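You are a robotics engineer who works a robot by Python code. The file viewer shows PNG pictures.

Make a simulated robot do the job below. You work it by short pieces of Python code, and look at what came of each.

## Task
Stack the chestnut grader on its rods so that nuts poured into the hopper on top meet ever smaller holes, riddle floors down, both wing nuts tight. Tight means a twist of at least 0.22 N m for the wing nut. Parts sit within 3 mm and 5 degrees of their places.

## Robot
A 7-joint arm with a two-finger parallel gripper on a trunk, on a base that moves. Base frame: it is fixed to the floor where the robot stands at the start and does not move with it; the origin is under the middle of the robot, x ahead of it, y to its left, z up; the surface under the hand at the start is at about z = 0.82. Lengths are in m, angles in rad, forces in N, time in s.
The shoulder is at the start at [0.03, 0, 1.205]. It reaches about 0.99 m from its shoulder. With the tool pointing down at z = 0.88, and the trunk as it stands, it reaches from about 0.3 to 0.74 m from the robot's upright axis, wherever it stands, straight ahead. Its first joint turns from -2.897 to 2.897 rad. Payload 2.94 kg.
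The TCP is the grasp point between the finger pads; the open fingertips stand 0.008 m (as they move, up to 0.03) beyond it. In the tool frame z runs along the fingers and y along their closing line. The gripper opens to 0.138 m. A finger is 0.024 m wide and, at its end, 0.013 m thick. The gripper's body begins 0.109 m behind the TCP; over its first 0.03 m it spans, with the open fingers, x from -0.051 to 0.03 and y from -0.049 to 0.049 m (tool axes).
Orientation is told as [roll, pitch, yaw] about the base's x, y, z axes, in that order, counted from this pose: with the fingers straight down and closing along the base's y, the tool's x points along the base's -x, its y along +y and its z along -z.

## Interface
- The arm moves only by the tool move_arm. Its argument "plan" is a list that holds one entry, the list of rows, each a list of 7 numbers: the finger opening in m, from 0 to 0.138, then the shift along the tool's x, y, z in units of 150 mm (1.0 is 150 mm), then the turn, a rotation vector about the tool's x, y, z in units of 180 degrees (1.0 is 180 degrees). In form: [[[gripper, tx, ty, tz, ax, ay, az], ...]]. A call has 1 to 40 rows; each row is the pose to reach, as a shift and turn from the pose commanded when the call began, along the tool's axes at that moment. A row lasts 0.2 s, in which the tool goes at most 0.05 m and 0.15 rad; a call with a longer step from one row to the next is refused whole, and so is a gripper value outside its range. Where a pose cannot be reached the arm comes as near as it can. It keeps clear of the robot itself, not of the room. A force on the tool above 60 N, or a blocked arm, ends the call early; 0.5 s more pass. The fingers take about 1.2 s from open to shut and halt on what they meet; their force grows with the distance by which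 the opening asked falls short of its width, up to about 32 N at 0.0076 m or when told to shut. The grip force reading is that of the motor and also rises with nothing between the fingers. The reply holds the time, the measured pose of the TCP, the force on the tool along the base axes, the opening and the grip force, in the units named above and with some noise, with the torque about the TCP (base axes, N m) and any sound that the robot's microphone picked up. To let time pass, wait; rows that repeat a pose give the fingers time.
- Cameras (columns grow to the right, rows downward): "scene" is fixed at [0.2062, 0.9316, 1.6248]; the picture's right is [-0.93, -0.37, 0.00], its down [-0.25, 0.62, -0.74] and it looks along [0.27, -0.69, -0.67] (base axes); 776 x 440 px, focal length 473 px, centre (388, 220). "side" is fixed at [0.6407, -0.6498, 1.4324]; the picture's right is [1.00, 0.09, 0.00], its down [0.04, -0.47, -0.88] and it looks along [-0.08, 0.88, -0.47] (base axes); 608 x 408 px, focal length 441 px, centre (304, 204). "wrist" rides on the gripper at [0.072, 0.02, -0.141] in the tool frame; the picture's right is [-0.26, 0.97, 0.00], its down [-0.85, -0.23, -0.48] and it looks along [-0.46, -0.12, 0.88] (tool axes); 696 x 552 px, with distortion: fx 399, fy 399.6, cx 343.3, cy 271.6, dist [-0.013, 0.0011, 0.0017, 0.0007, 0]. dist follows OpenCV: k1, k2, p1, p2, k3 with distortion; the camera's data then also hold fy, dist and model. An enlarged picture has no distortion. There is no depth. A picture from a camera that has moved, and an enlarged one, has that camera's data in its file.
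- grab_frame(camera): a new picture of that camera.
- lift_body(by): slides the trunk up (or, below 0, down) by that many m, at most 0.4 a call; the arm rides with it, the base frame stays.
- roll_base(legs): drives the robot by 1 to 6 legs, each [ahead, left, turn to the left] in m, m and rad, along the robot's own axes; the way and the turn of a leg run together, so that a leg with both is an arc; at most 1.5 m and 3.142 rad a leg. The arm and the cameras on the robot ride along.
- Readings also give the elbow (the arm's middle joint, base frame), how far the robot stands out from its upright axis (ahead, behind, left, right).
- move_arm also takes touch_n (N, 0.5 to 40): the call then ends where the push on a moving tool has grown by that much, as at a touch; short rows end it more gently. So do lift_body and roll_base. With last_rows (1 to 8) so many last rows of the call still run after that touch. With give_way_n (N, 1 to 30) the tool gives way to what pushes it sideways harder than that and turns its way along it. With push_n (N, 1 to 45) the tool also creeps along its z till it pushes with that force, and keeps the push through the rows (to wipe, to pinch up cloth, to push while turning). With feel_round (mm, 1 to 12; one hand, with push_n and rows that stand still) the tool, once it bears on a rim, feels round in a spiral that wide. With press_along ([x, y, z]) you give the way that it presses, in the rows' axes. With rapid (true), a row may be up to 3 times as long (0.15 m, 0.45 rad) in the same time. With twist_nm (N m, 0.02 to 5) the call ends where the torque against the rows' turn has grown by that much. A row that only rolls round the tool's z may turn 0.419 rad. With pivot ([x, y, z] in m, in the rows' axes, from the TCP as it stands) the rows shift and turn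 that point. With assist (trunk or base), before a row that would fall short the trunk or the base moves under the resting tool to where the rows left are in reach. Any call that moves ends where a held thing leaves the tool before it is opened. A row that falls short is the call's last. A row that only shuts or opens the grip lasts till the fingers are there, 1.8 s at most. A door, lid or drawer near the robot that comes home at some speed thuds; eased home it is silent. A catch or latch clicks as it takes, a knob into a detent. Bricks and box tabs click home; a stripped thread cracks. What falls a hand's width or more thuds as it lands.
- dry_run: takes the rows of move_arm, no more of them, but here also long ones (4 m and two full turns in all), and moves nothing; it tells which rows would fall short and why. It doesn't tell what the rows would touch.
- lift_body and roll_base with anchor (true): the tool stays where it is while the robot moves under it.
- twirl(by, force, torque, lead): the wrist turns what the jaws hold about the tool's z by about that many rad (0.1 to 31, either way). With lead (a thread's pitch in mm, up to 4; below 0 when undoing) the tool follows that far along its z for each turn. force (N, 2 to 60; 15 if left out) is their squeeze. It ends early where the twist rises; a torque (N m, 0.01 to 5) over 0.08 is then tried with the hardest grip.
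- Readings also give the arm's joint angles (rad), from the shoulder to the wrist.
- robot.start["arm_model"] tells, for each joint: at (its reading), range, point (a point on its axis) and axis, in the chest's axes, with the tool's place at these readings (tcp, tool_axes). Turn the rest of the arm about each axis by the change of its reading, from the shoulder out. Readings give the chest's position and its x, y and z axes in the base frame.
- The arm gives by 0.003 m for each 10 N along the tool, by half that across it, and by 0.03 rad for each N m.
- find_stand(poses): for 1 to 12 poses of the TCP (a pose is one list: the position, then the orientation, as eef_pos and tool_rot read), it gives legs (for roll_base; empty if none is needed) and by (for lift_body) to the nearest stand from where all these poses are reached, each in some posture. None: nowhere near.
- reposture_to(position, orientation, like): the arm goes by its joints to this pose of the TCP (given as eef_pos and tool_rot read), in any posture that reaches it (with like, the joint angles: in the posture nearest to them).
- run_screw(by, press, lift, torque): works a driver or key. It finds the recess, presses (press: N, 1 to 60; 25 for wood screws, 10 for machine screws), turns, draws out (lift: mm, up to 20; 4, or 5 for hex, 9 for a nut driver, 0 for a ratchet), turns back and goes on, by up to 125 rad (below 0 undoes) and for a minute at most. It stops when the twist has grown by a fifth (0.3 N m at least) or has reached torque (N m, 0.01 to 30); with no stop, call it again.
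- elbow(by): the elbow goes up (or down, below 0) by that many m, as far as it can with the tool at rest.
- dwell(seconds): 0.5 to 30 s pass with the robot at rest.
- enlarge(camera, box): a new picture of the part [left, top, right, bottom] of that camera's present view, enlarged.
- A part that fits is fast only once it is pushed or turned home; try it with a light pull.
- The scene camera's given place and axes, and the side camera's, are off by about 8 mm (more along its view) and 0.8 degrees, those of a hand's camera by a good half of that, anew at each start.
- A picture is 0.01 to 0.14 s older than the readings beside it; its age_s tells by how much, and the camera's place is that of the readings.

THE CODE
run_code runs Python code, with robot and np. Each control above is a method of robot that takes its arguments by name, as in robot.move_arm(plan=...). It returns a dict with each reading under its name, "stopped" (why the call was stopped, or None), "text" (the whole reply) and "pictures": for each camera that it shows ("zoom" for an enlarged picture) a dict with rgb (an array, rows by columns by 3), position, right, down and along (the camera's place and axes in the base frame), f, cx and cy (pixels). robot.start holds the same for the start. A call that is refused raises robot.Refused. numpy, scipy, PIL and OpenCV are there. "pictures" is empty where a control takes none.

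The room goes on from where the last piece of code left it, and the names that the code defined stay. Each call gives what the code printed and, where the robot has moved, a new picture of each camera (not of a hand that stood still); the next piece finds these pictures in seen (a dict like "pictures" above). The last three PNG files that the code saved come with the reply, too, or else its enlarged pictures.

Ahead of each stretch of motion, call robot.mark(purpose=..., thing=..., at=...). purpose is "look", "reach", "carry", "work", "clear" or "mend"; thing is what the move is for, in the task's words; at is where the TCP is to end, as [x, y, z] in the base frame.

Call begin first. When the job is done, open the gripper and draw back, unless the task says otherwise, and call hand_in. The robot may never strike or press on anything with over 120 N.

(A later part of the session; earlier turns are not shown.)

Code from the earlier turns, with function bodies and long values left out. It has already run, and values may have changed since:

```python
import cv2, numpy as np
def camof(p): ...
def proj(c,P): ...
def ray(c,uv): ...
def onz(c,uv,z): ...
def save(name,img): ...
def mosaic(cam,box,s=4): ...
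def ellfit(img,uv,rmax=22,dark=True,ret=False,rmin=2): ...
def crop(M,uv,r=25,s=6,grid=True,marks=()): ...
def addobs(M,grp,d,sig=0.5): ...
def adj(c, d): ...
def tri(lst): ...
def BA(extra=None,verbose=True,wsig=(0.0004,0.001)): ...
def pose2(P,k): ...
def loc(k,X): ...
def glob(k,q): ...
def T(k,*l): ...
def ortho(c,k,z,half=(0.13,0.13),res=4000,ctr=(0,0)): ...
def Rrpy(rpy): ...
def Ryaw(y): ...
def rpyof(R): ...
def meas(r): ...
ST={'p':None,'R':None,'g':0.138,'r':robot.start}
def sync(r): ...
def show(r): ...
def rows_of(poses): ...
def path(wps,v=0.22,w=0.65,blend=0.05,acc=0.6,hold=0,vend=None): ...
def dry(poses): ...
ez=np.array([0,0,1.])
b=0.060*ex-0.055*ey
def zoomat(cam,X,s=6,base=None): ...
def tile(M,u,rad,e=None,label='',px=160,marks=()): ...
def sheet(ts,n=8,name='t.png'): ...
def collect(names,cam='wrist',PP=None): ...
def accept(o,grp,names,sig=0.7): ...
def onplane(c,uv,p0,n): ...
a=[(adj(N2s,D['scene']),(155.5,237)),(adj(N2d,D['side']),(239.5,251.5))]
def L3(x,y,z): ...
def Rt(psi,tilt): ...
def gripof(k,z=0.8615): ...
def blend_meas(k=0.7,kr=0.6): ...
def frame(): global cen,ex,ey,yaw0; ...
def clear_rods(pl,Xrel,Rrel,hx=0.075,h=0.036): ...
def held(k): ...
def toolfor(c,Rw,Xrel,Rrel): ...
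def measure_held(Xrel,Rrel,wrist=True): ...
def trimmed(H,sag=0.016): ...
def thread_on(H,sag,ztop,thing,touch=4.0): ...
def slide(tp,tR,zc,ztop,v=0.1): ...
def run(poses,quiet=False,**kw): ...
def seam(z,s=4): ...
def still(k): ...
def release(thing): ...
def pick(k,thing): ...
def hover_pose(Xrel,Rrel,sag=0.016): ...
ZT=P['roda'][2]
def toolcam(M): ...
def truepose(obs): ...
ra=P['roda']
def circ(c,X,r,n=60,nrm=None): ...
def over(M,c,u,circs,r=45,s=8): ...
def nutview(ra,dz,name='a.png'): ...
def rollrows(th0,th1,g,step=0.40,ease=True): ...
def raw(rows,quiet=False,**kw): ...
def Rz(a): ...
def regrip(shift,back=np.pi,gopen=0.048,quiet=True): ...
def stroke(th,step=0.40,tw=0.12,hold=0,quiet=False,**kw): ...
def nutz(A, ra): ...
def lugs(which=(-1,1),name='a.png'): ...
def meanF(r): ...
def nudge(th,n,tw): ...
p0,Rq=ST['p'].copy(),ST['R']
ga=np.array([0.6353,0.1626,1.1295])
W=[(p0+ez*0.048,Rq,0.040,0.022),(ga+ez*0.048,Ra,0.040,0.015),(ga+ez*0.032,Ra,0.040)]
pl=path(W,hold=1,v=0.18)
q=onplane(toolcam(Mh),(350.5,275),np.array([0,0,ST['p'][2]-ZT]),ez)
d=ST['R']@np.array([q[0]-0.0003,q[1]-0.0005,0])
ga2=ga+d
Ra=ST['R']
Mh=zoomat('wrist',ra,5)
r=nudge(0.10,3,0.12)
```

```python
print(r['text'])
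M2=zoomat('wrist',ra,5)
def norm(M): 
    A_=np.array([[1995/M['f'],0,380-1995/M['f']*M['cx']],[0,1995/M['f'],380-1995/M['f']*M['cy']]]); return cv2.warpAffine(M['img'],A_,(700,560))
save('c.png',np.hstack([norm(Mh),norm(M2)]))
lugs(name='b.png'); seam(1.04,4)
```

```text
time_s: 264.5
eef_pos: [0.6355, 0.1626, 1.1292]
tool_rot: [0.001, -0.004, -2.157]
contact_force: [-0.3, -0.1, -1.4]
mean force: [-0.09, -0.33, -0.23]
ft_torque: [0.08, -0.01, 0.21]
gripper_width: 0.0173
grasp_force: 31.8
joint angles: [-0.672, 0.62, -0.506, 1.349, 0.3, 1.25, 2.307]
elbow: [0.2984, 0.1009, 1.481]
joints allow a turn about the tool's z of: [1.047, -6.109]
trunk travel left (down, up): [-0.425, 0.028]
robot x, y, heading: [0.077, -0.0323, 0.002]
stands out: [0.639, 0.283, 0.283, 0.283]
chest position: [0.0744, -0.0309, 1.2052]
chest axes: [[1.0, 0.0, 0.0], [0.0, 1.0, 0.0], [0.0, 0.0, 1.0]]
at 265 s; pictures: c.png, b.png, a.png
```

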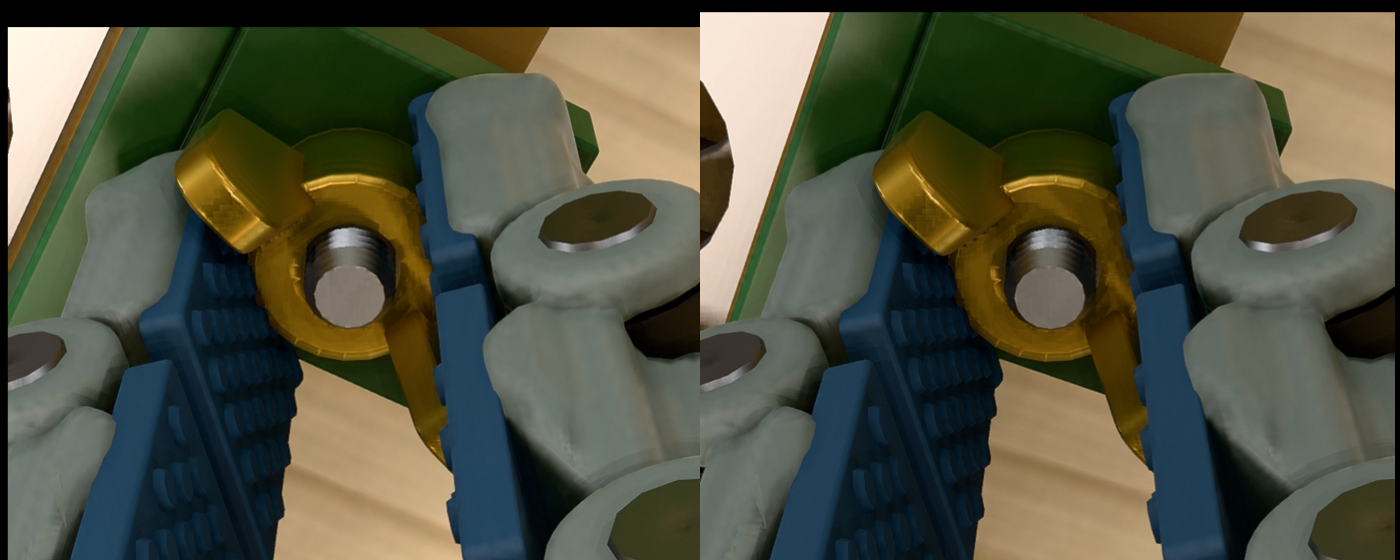

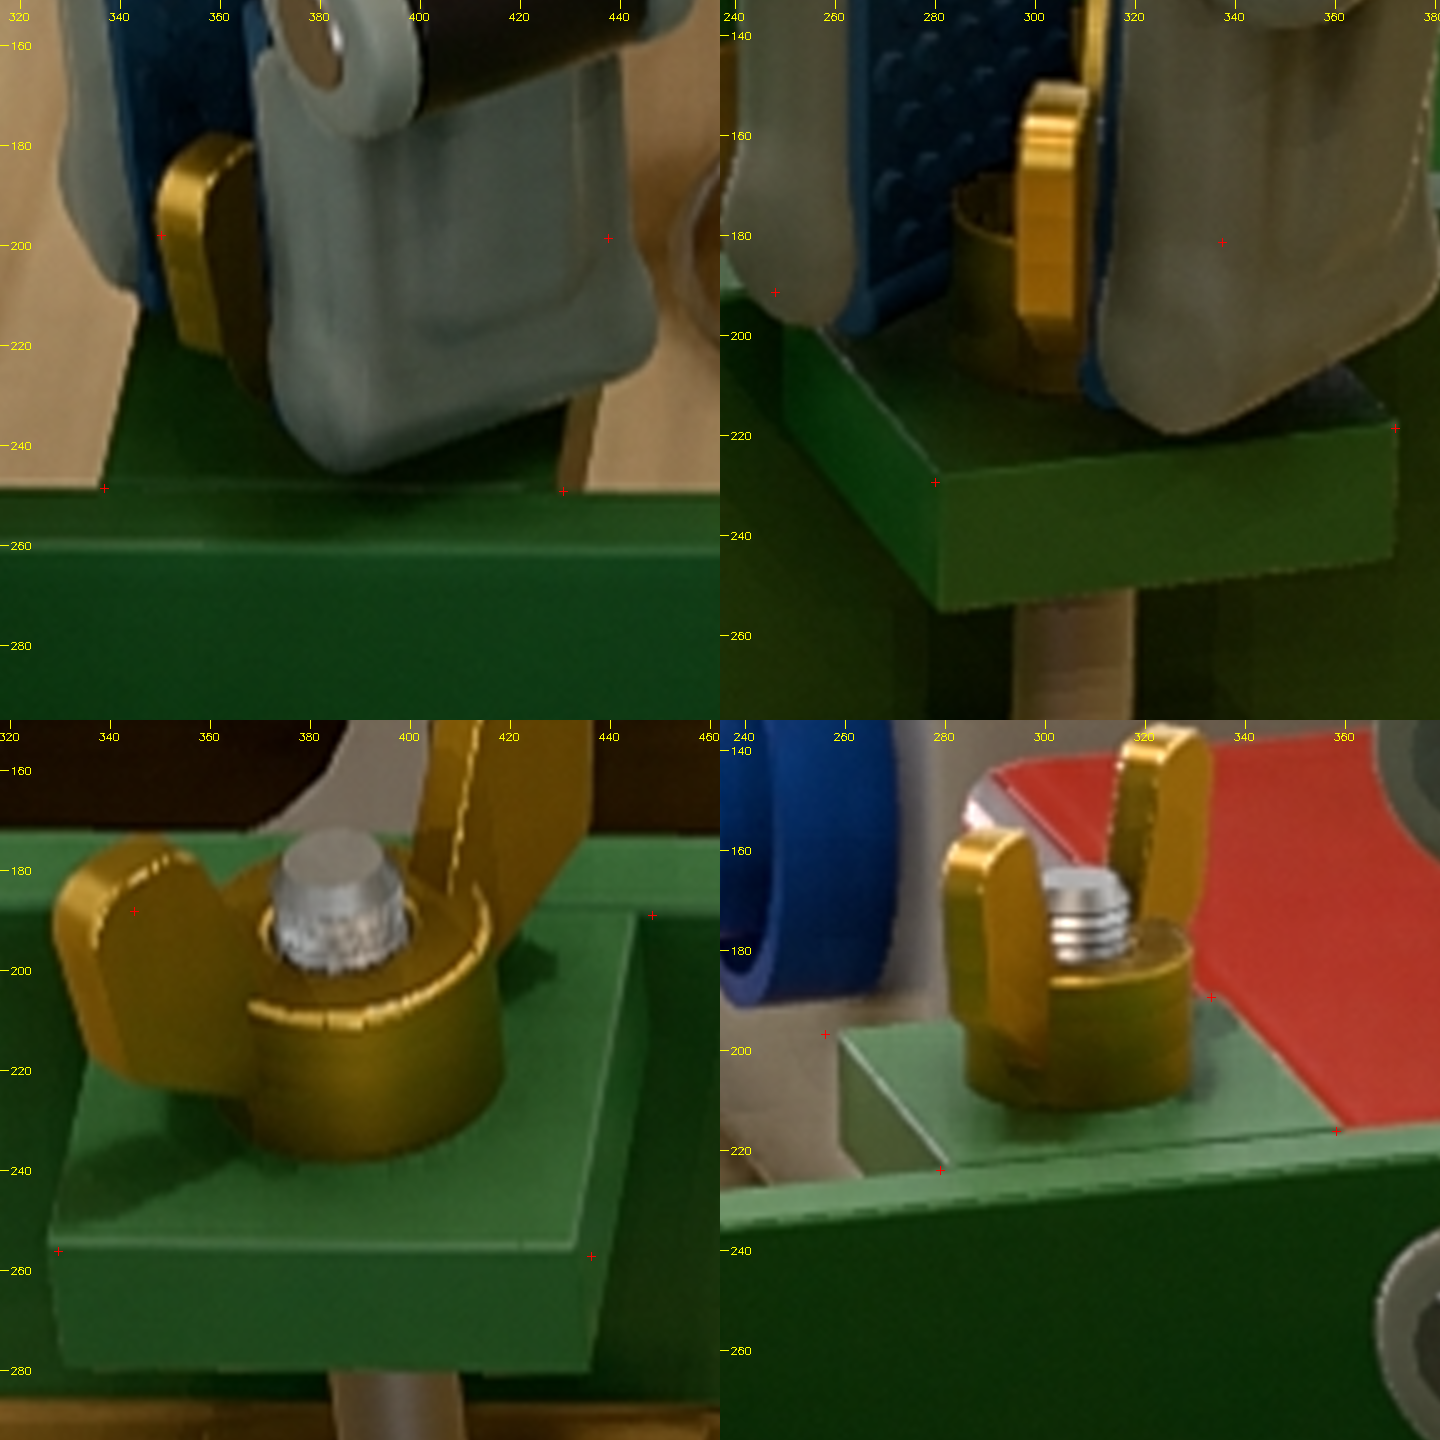

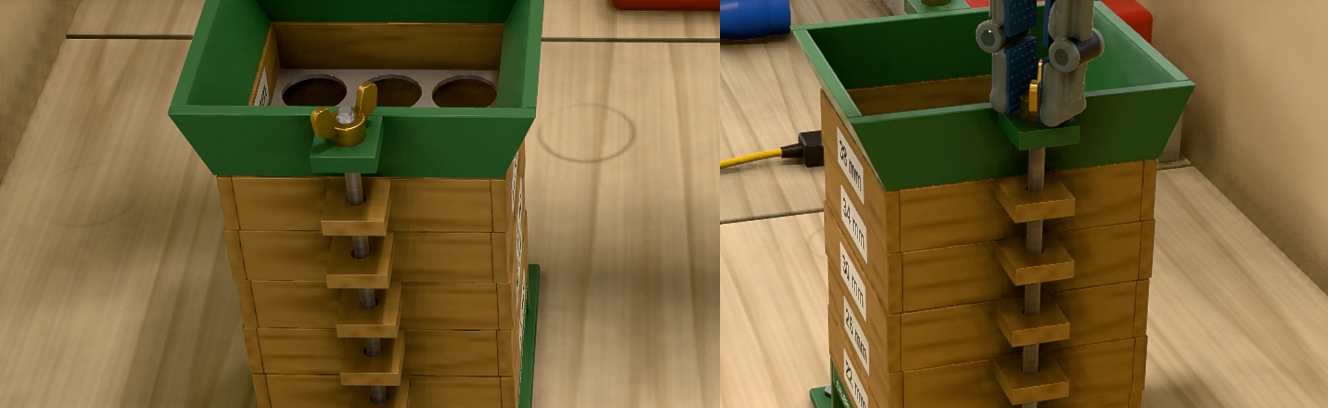

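```python
y0=r['tool_rot'][2]
r=nudge(0.32,9,0.20); print('turned',y0-r['tool_rot'][2])
```

```text
t 265.6 stop: stopped in row 3: the torque grew by the amount asked; the commanded pose is now the measured one pos [0.6355, 0.1627, 1.1292] rot [-0.002, -0.002, -2.218] F [-0.3, 0.2, -0.7] T [0.0, 0.0, 0.11] w 0.0173 31.5 q [-0.679, 0.623, -0.518, 1.349, 0.309, 1.253, 2.363] el [0.2975, 0.1041, 1.4787]
    ["joints allow a turn about the tool's z of: [1.047, -6.109]", 'stopped in row 3: the torque grew by the amount asked; the commanded pose is now the measured one']
turned 0.06099999999999994
at 266 s; pictures: scene, wrist, side
```

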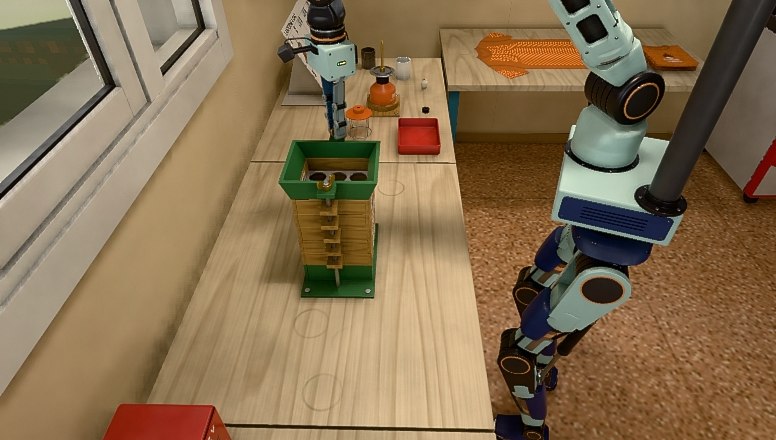

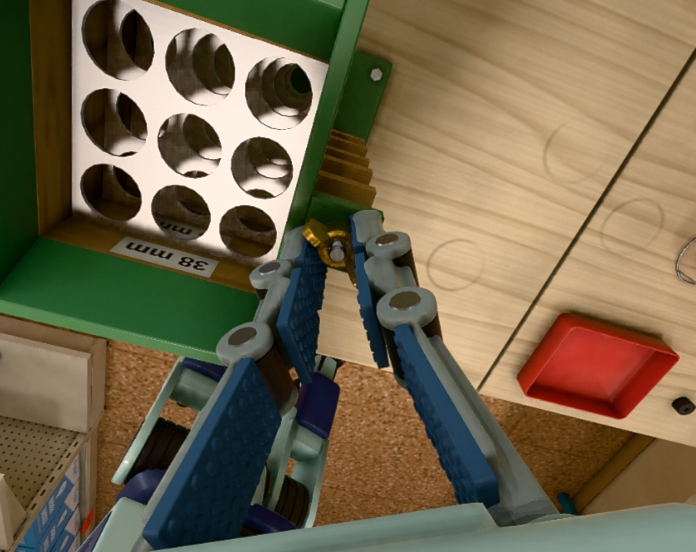

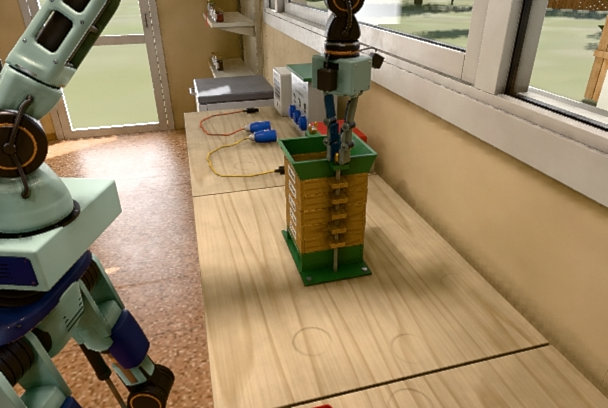

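```python
y0=r['tool_rot'][2]
r=nudge(0.10,5,0.42); print('turned',y0-r['tool_rot'][2])
M3=zoomat('wrist',ra,5); save('c.png',np.hstack([norm(M2),norm(M3)]))
```

```text
t 267.8 stop: None pos [0.6356, 0.1628, 1.1292] rot [-0.002, -0.003, -2.306] F [0.8, -0.3, -0.3] T [0.03, 0.05, 0.44] w 0.0173 31.7 q [-0.688, 0.628, -0.536, 1.346, 0.321, 1.257, 2.443] el [0.2974, 0.1055, 1.4783]
    ['mean force: [0.53, -0.14, -0.19]', "joints allow a turn about the tool's z of: [0.873, -6.283]"]
turned 0.08800000000000008
at 268 s; pictures: scene, wrist, side, c.png
```

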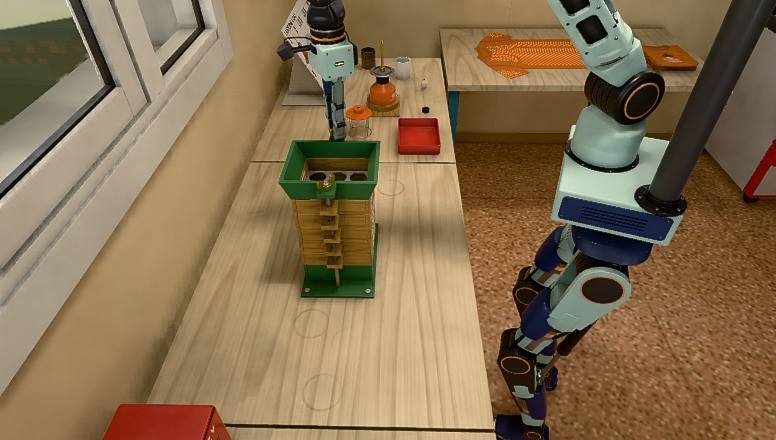

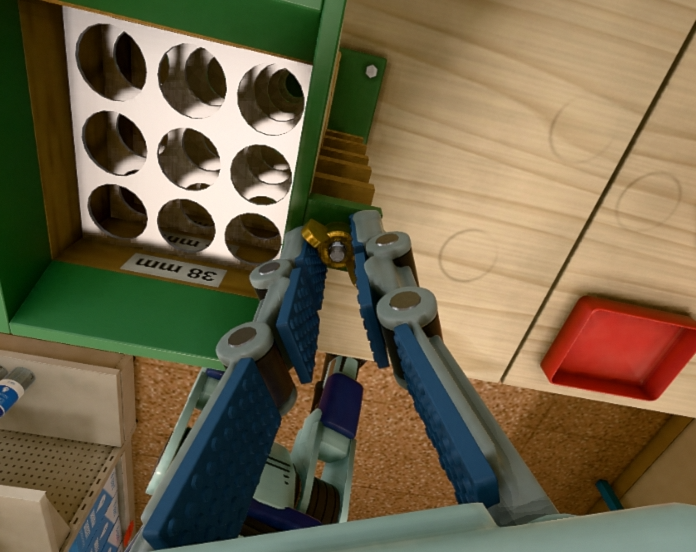

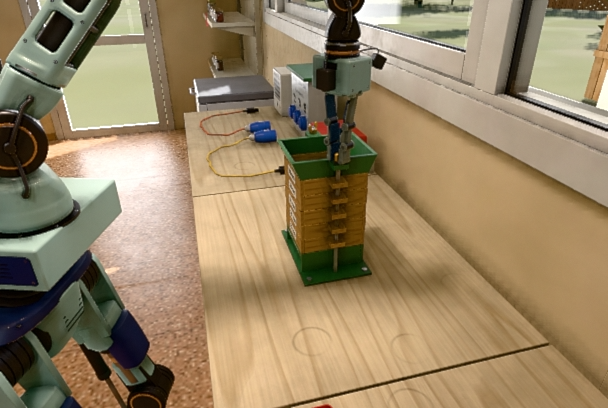

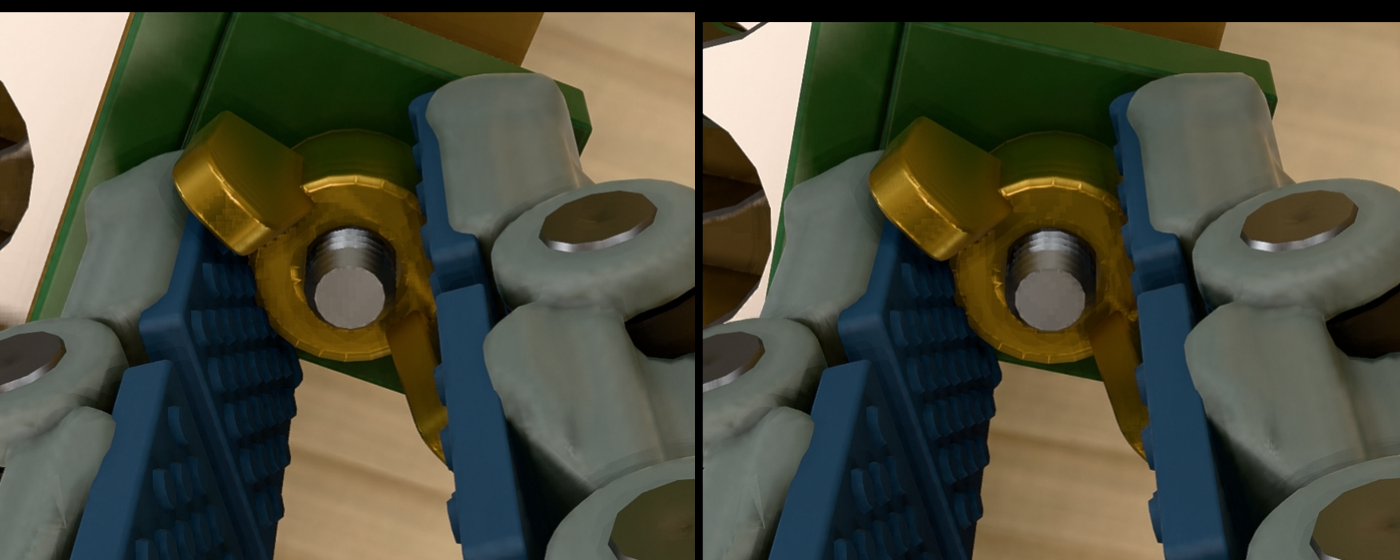

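```python
p0,Rq=ST['p'].copy(),ST['R']
pe=L3(-0.19,-0.10,1.24)
W=[(p0+ez*0.07,Rq,0.044,0.03),(pe,Ryaw(np.radians(-85)),0.10)]
pl=path(W,v=0.2); dry(pl)
robot.mark(purpose='clear',thing='first wing nut',at=pe.tolist())
run([(p0,Rq,0.042)],quiet=True)
r=run(path(W,v=0.2,hold=1))
a=mosaic('scene',[265,115,395,310],4); b=mosaic('side',[265,110,395,305],4)
save('a.png',np.hstack([a['img'],b['img']]))
lugs(name='b.png')
```

```text
11 every row is in reach
t 271.9 stop: None pos [0.4584, 0.0879, 1.2388] rot [-0.001, 0.0, -1.483] F [0.4, 0.0, 0.7] T [-0.02, -0.01, 0.0] w 0.0995 0.0 q [-0.791, -0.026, -0.456, 1.848, -0.012, 1.318, 1.82] el [0.1298, -0.0263, 1.5664]
    ["joints allow a turn about the tool's z of: [1.047, -4.712]"]
    err mm [-0.6893 -1.5458 -1.2   ] mrad [-0.0874  0.9962  0.5299]
at 272 s; pictures: scene, wrist, side, a.png, b.png
```

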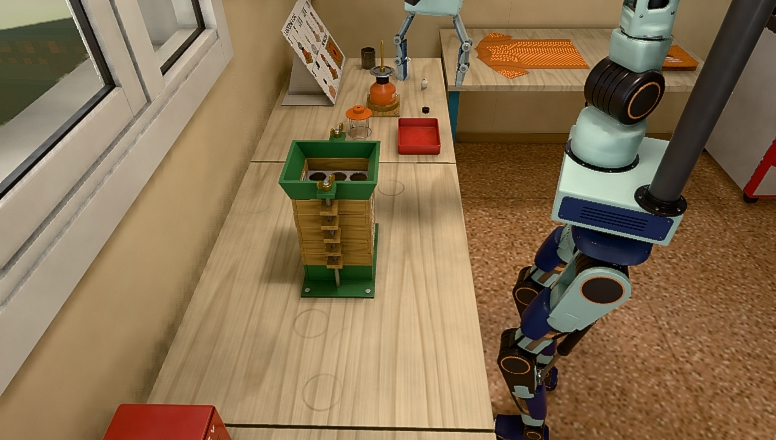

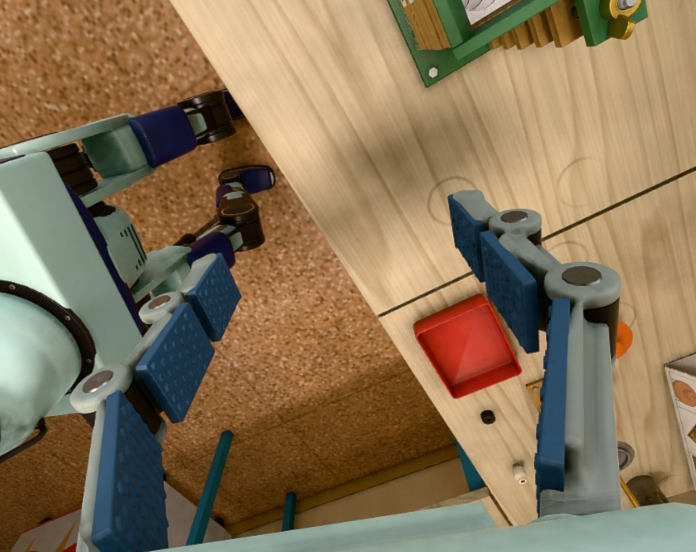

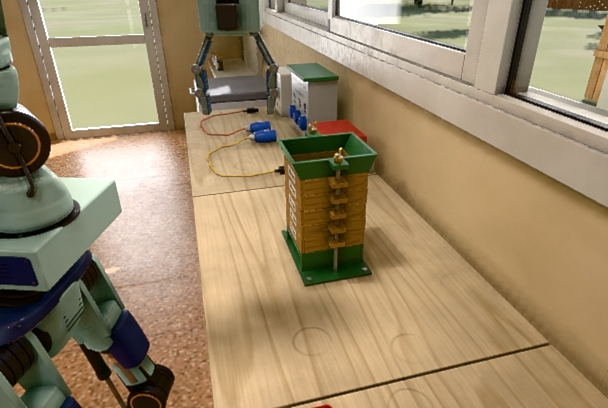

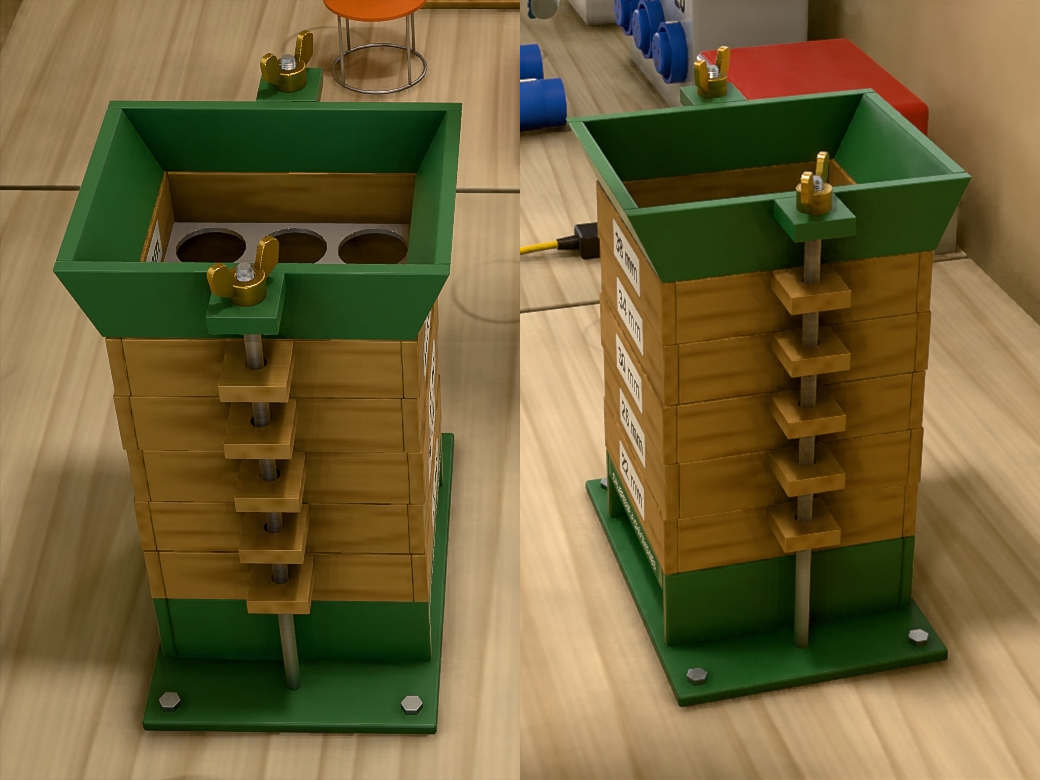

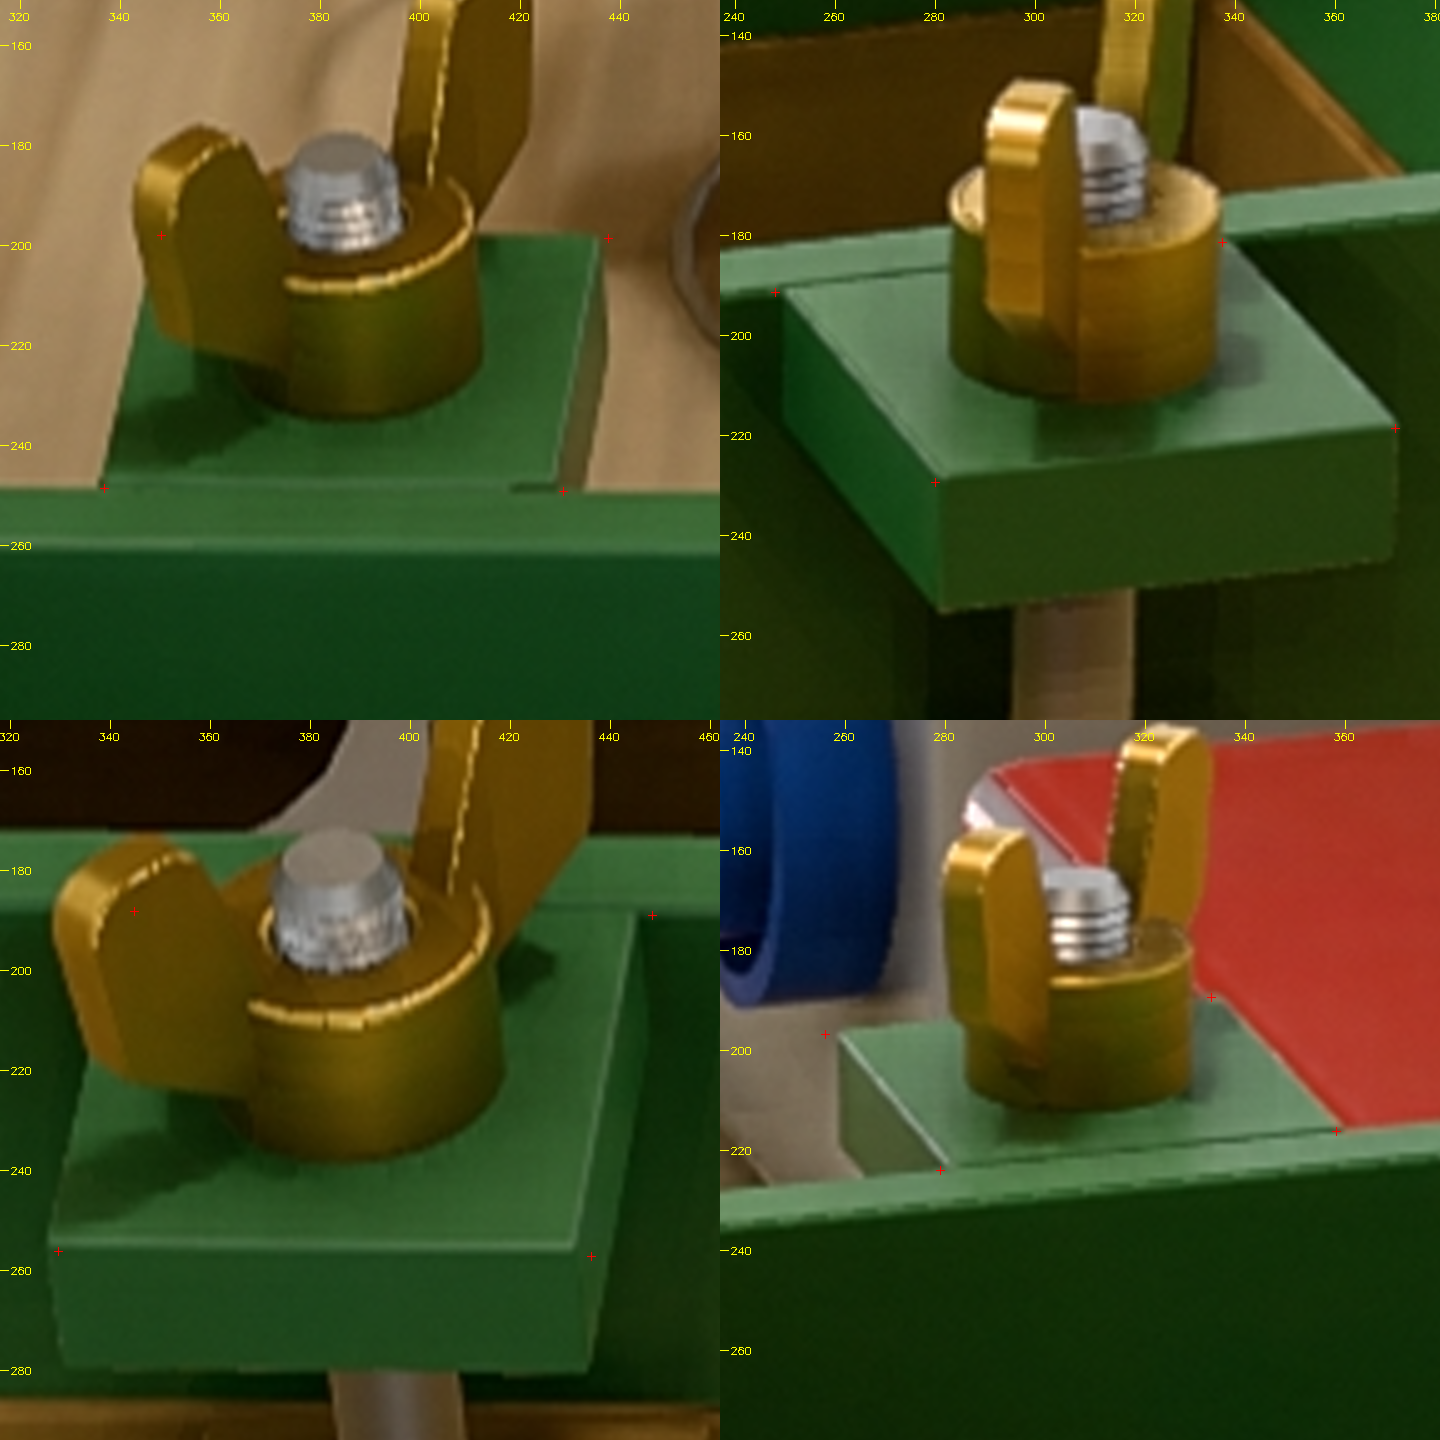

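Request:
hand_in()

```text
Handed in.
```

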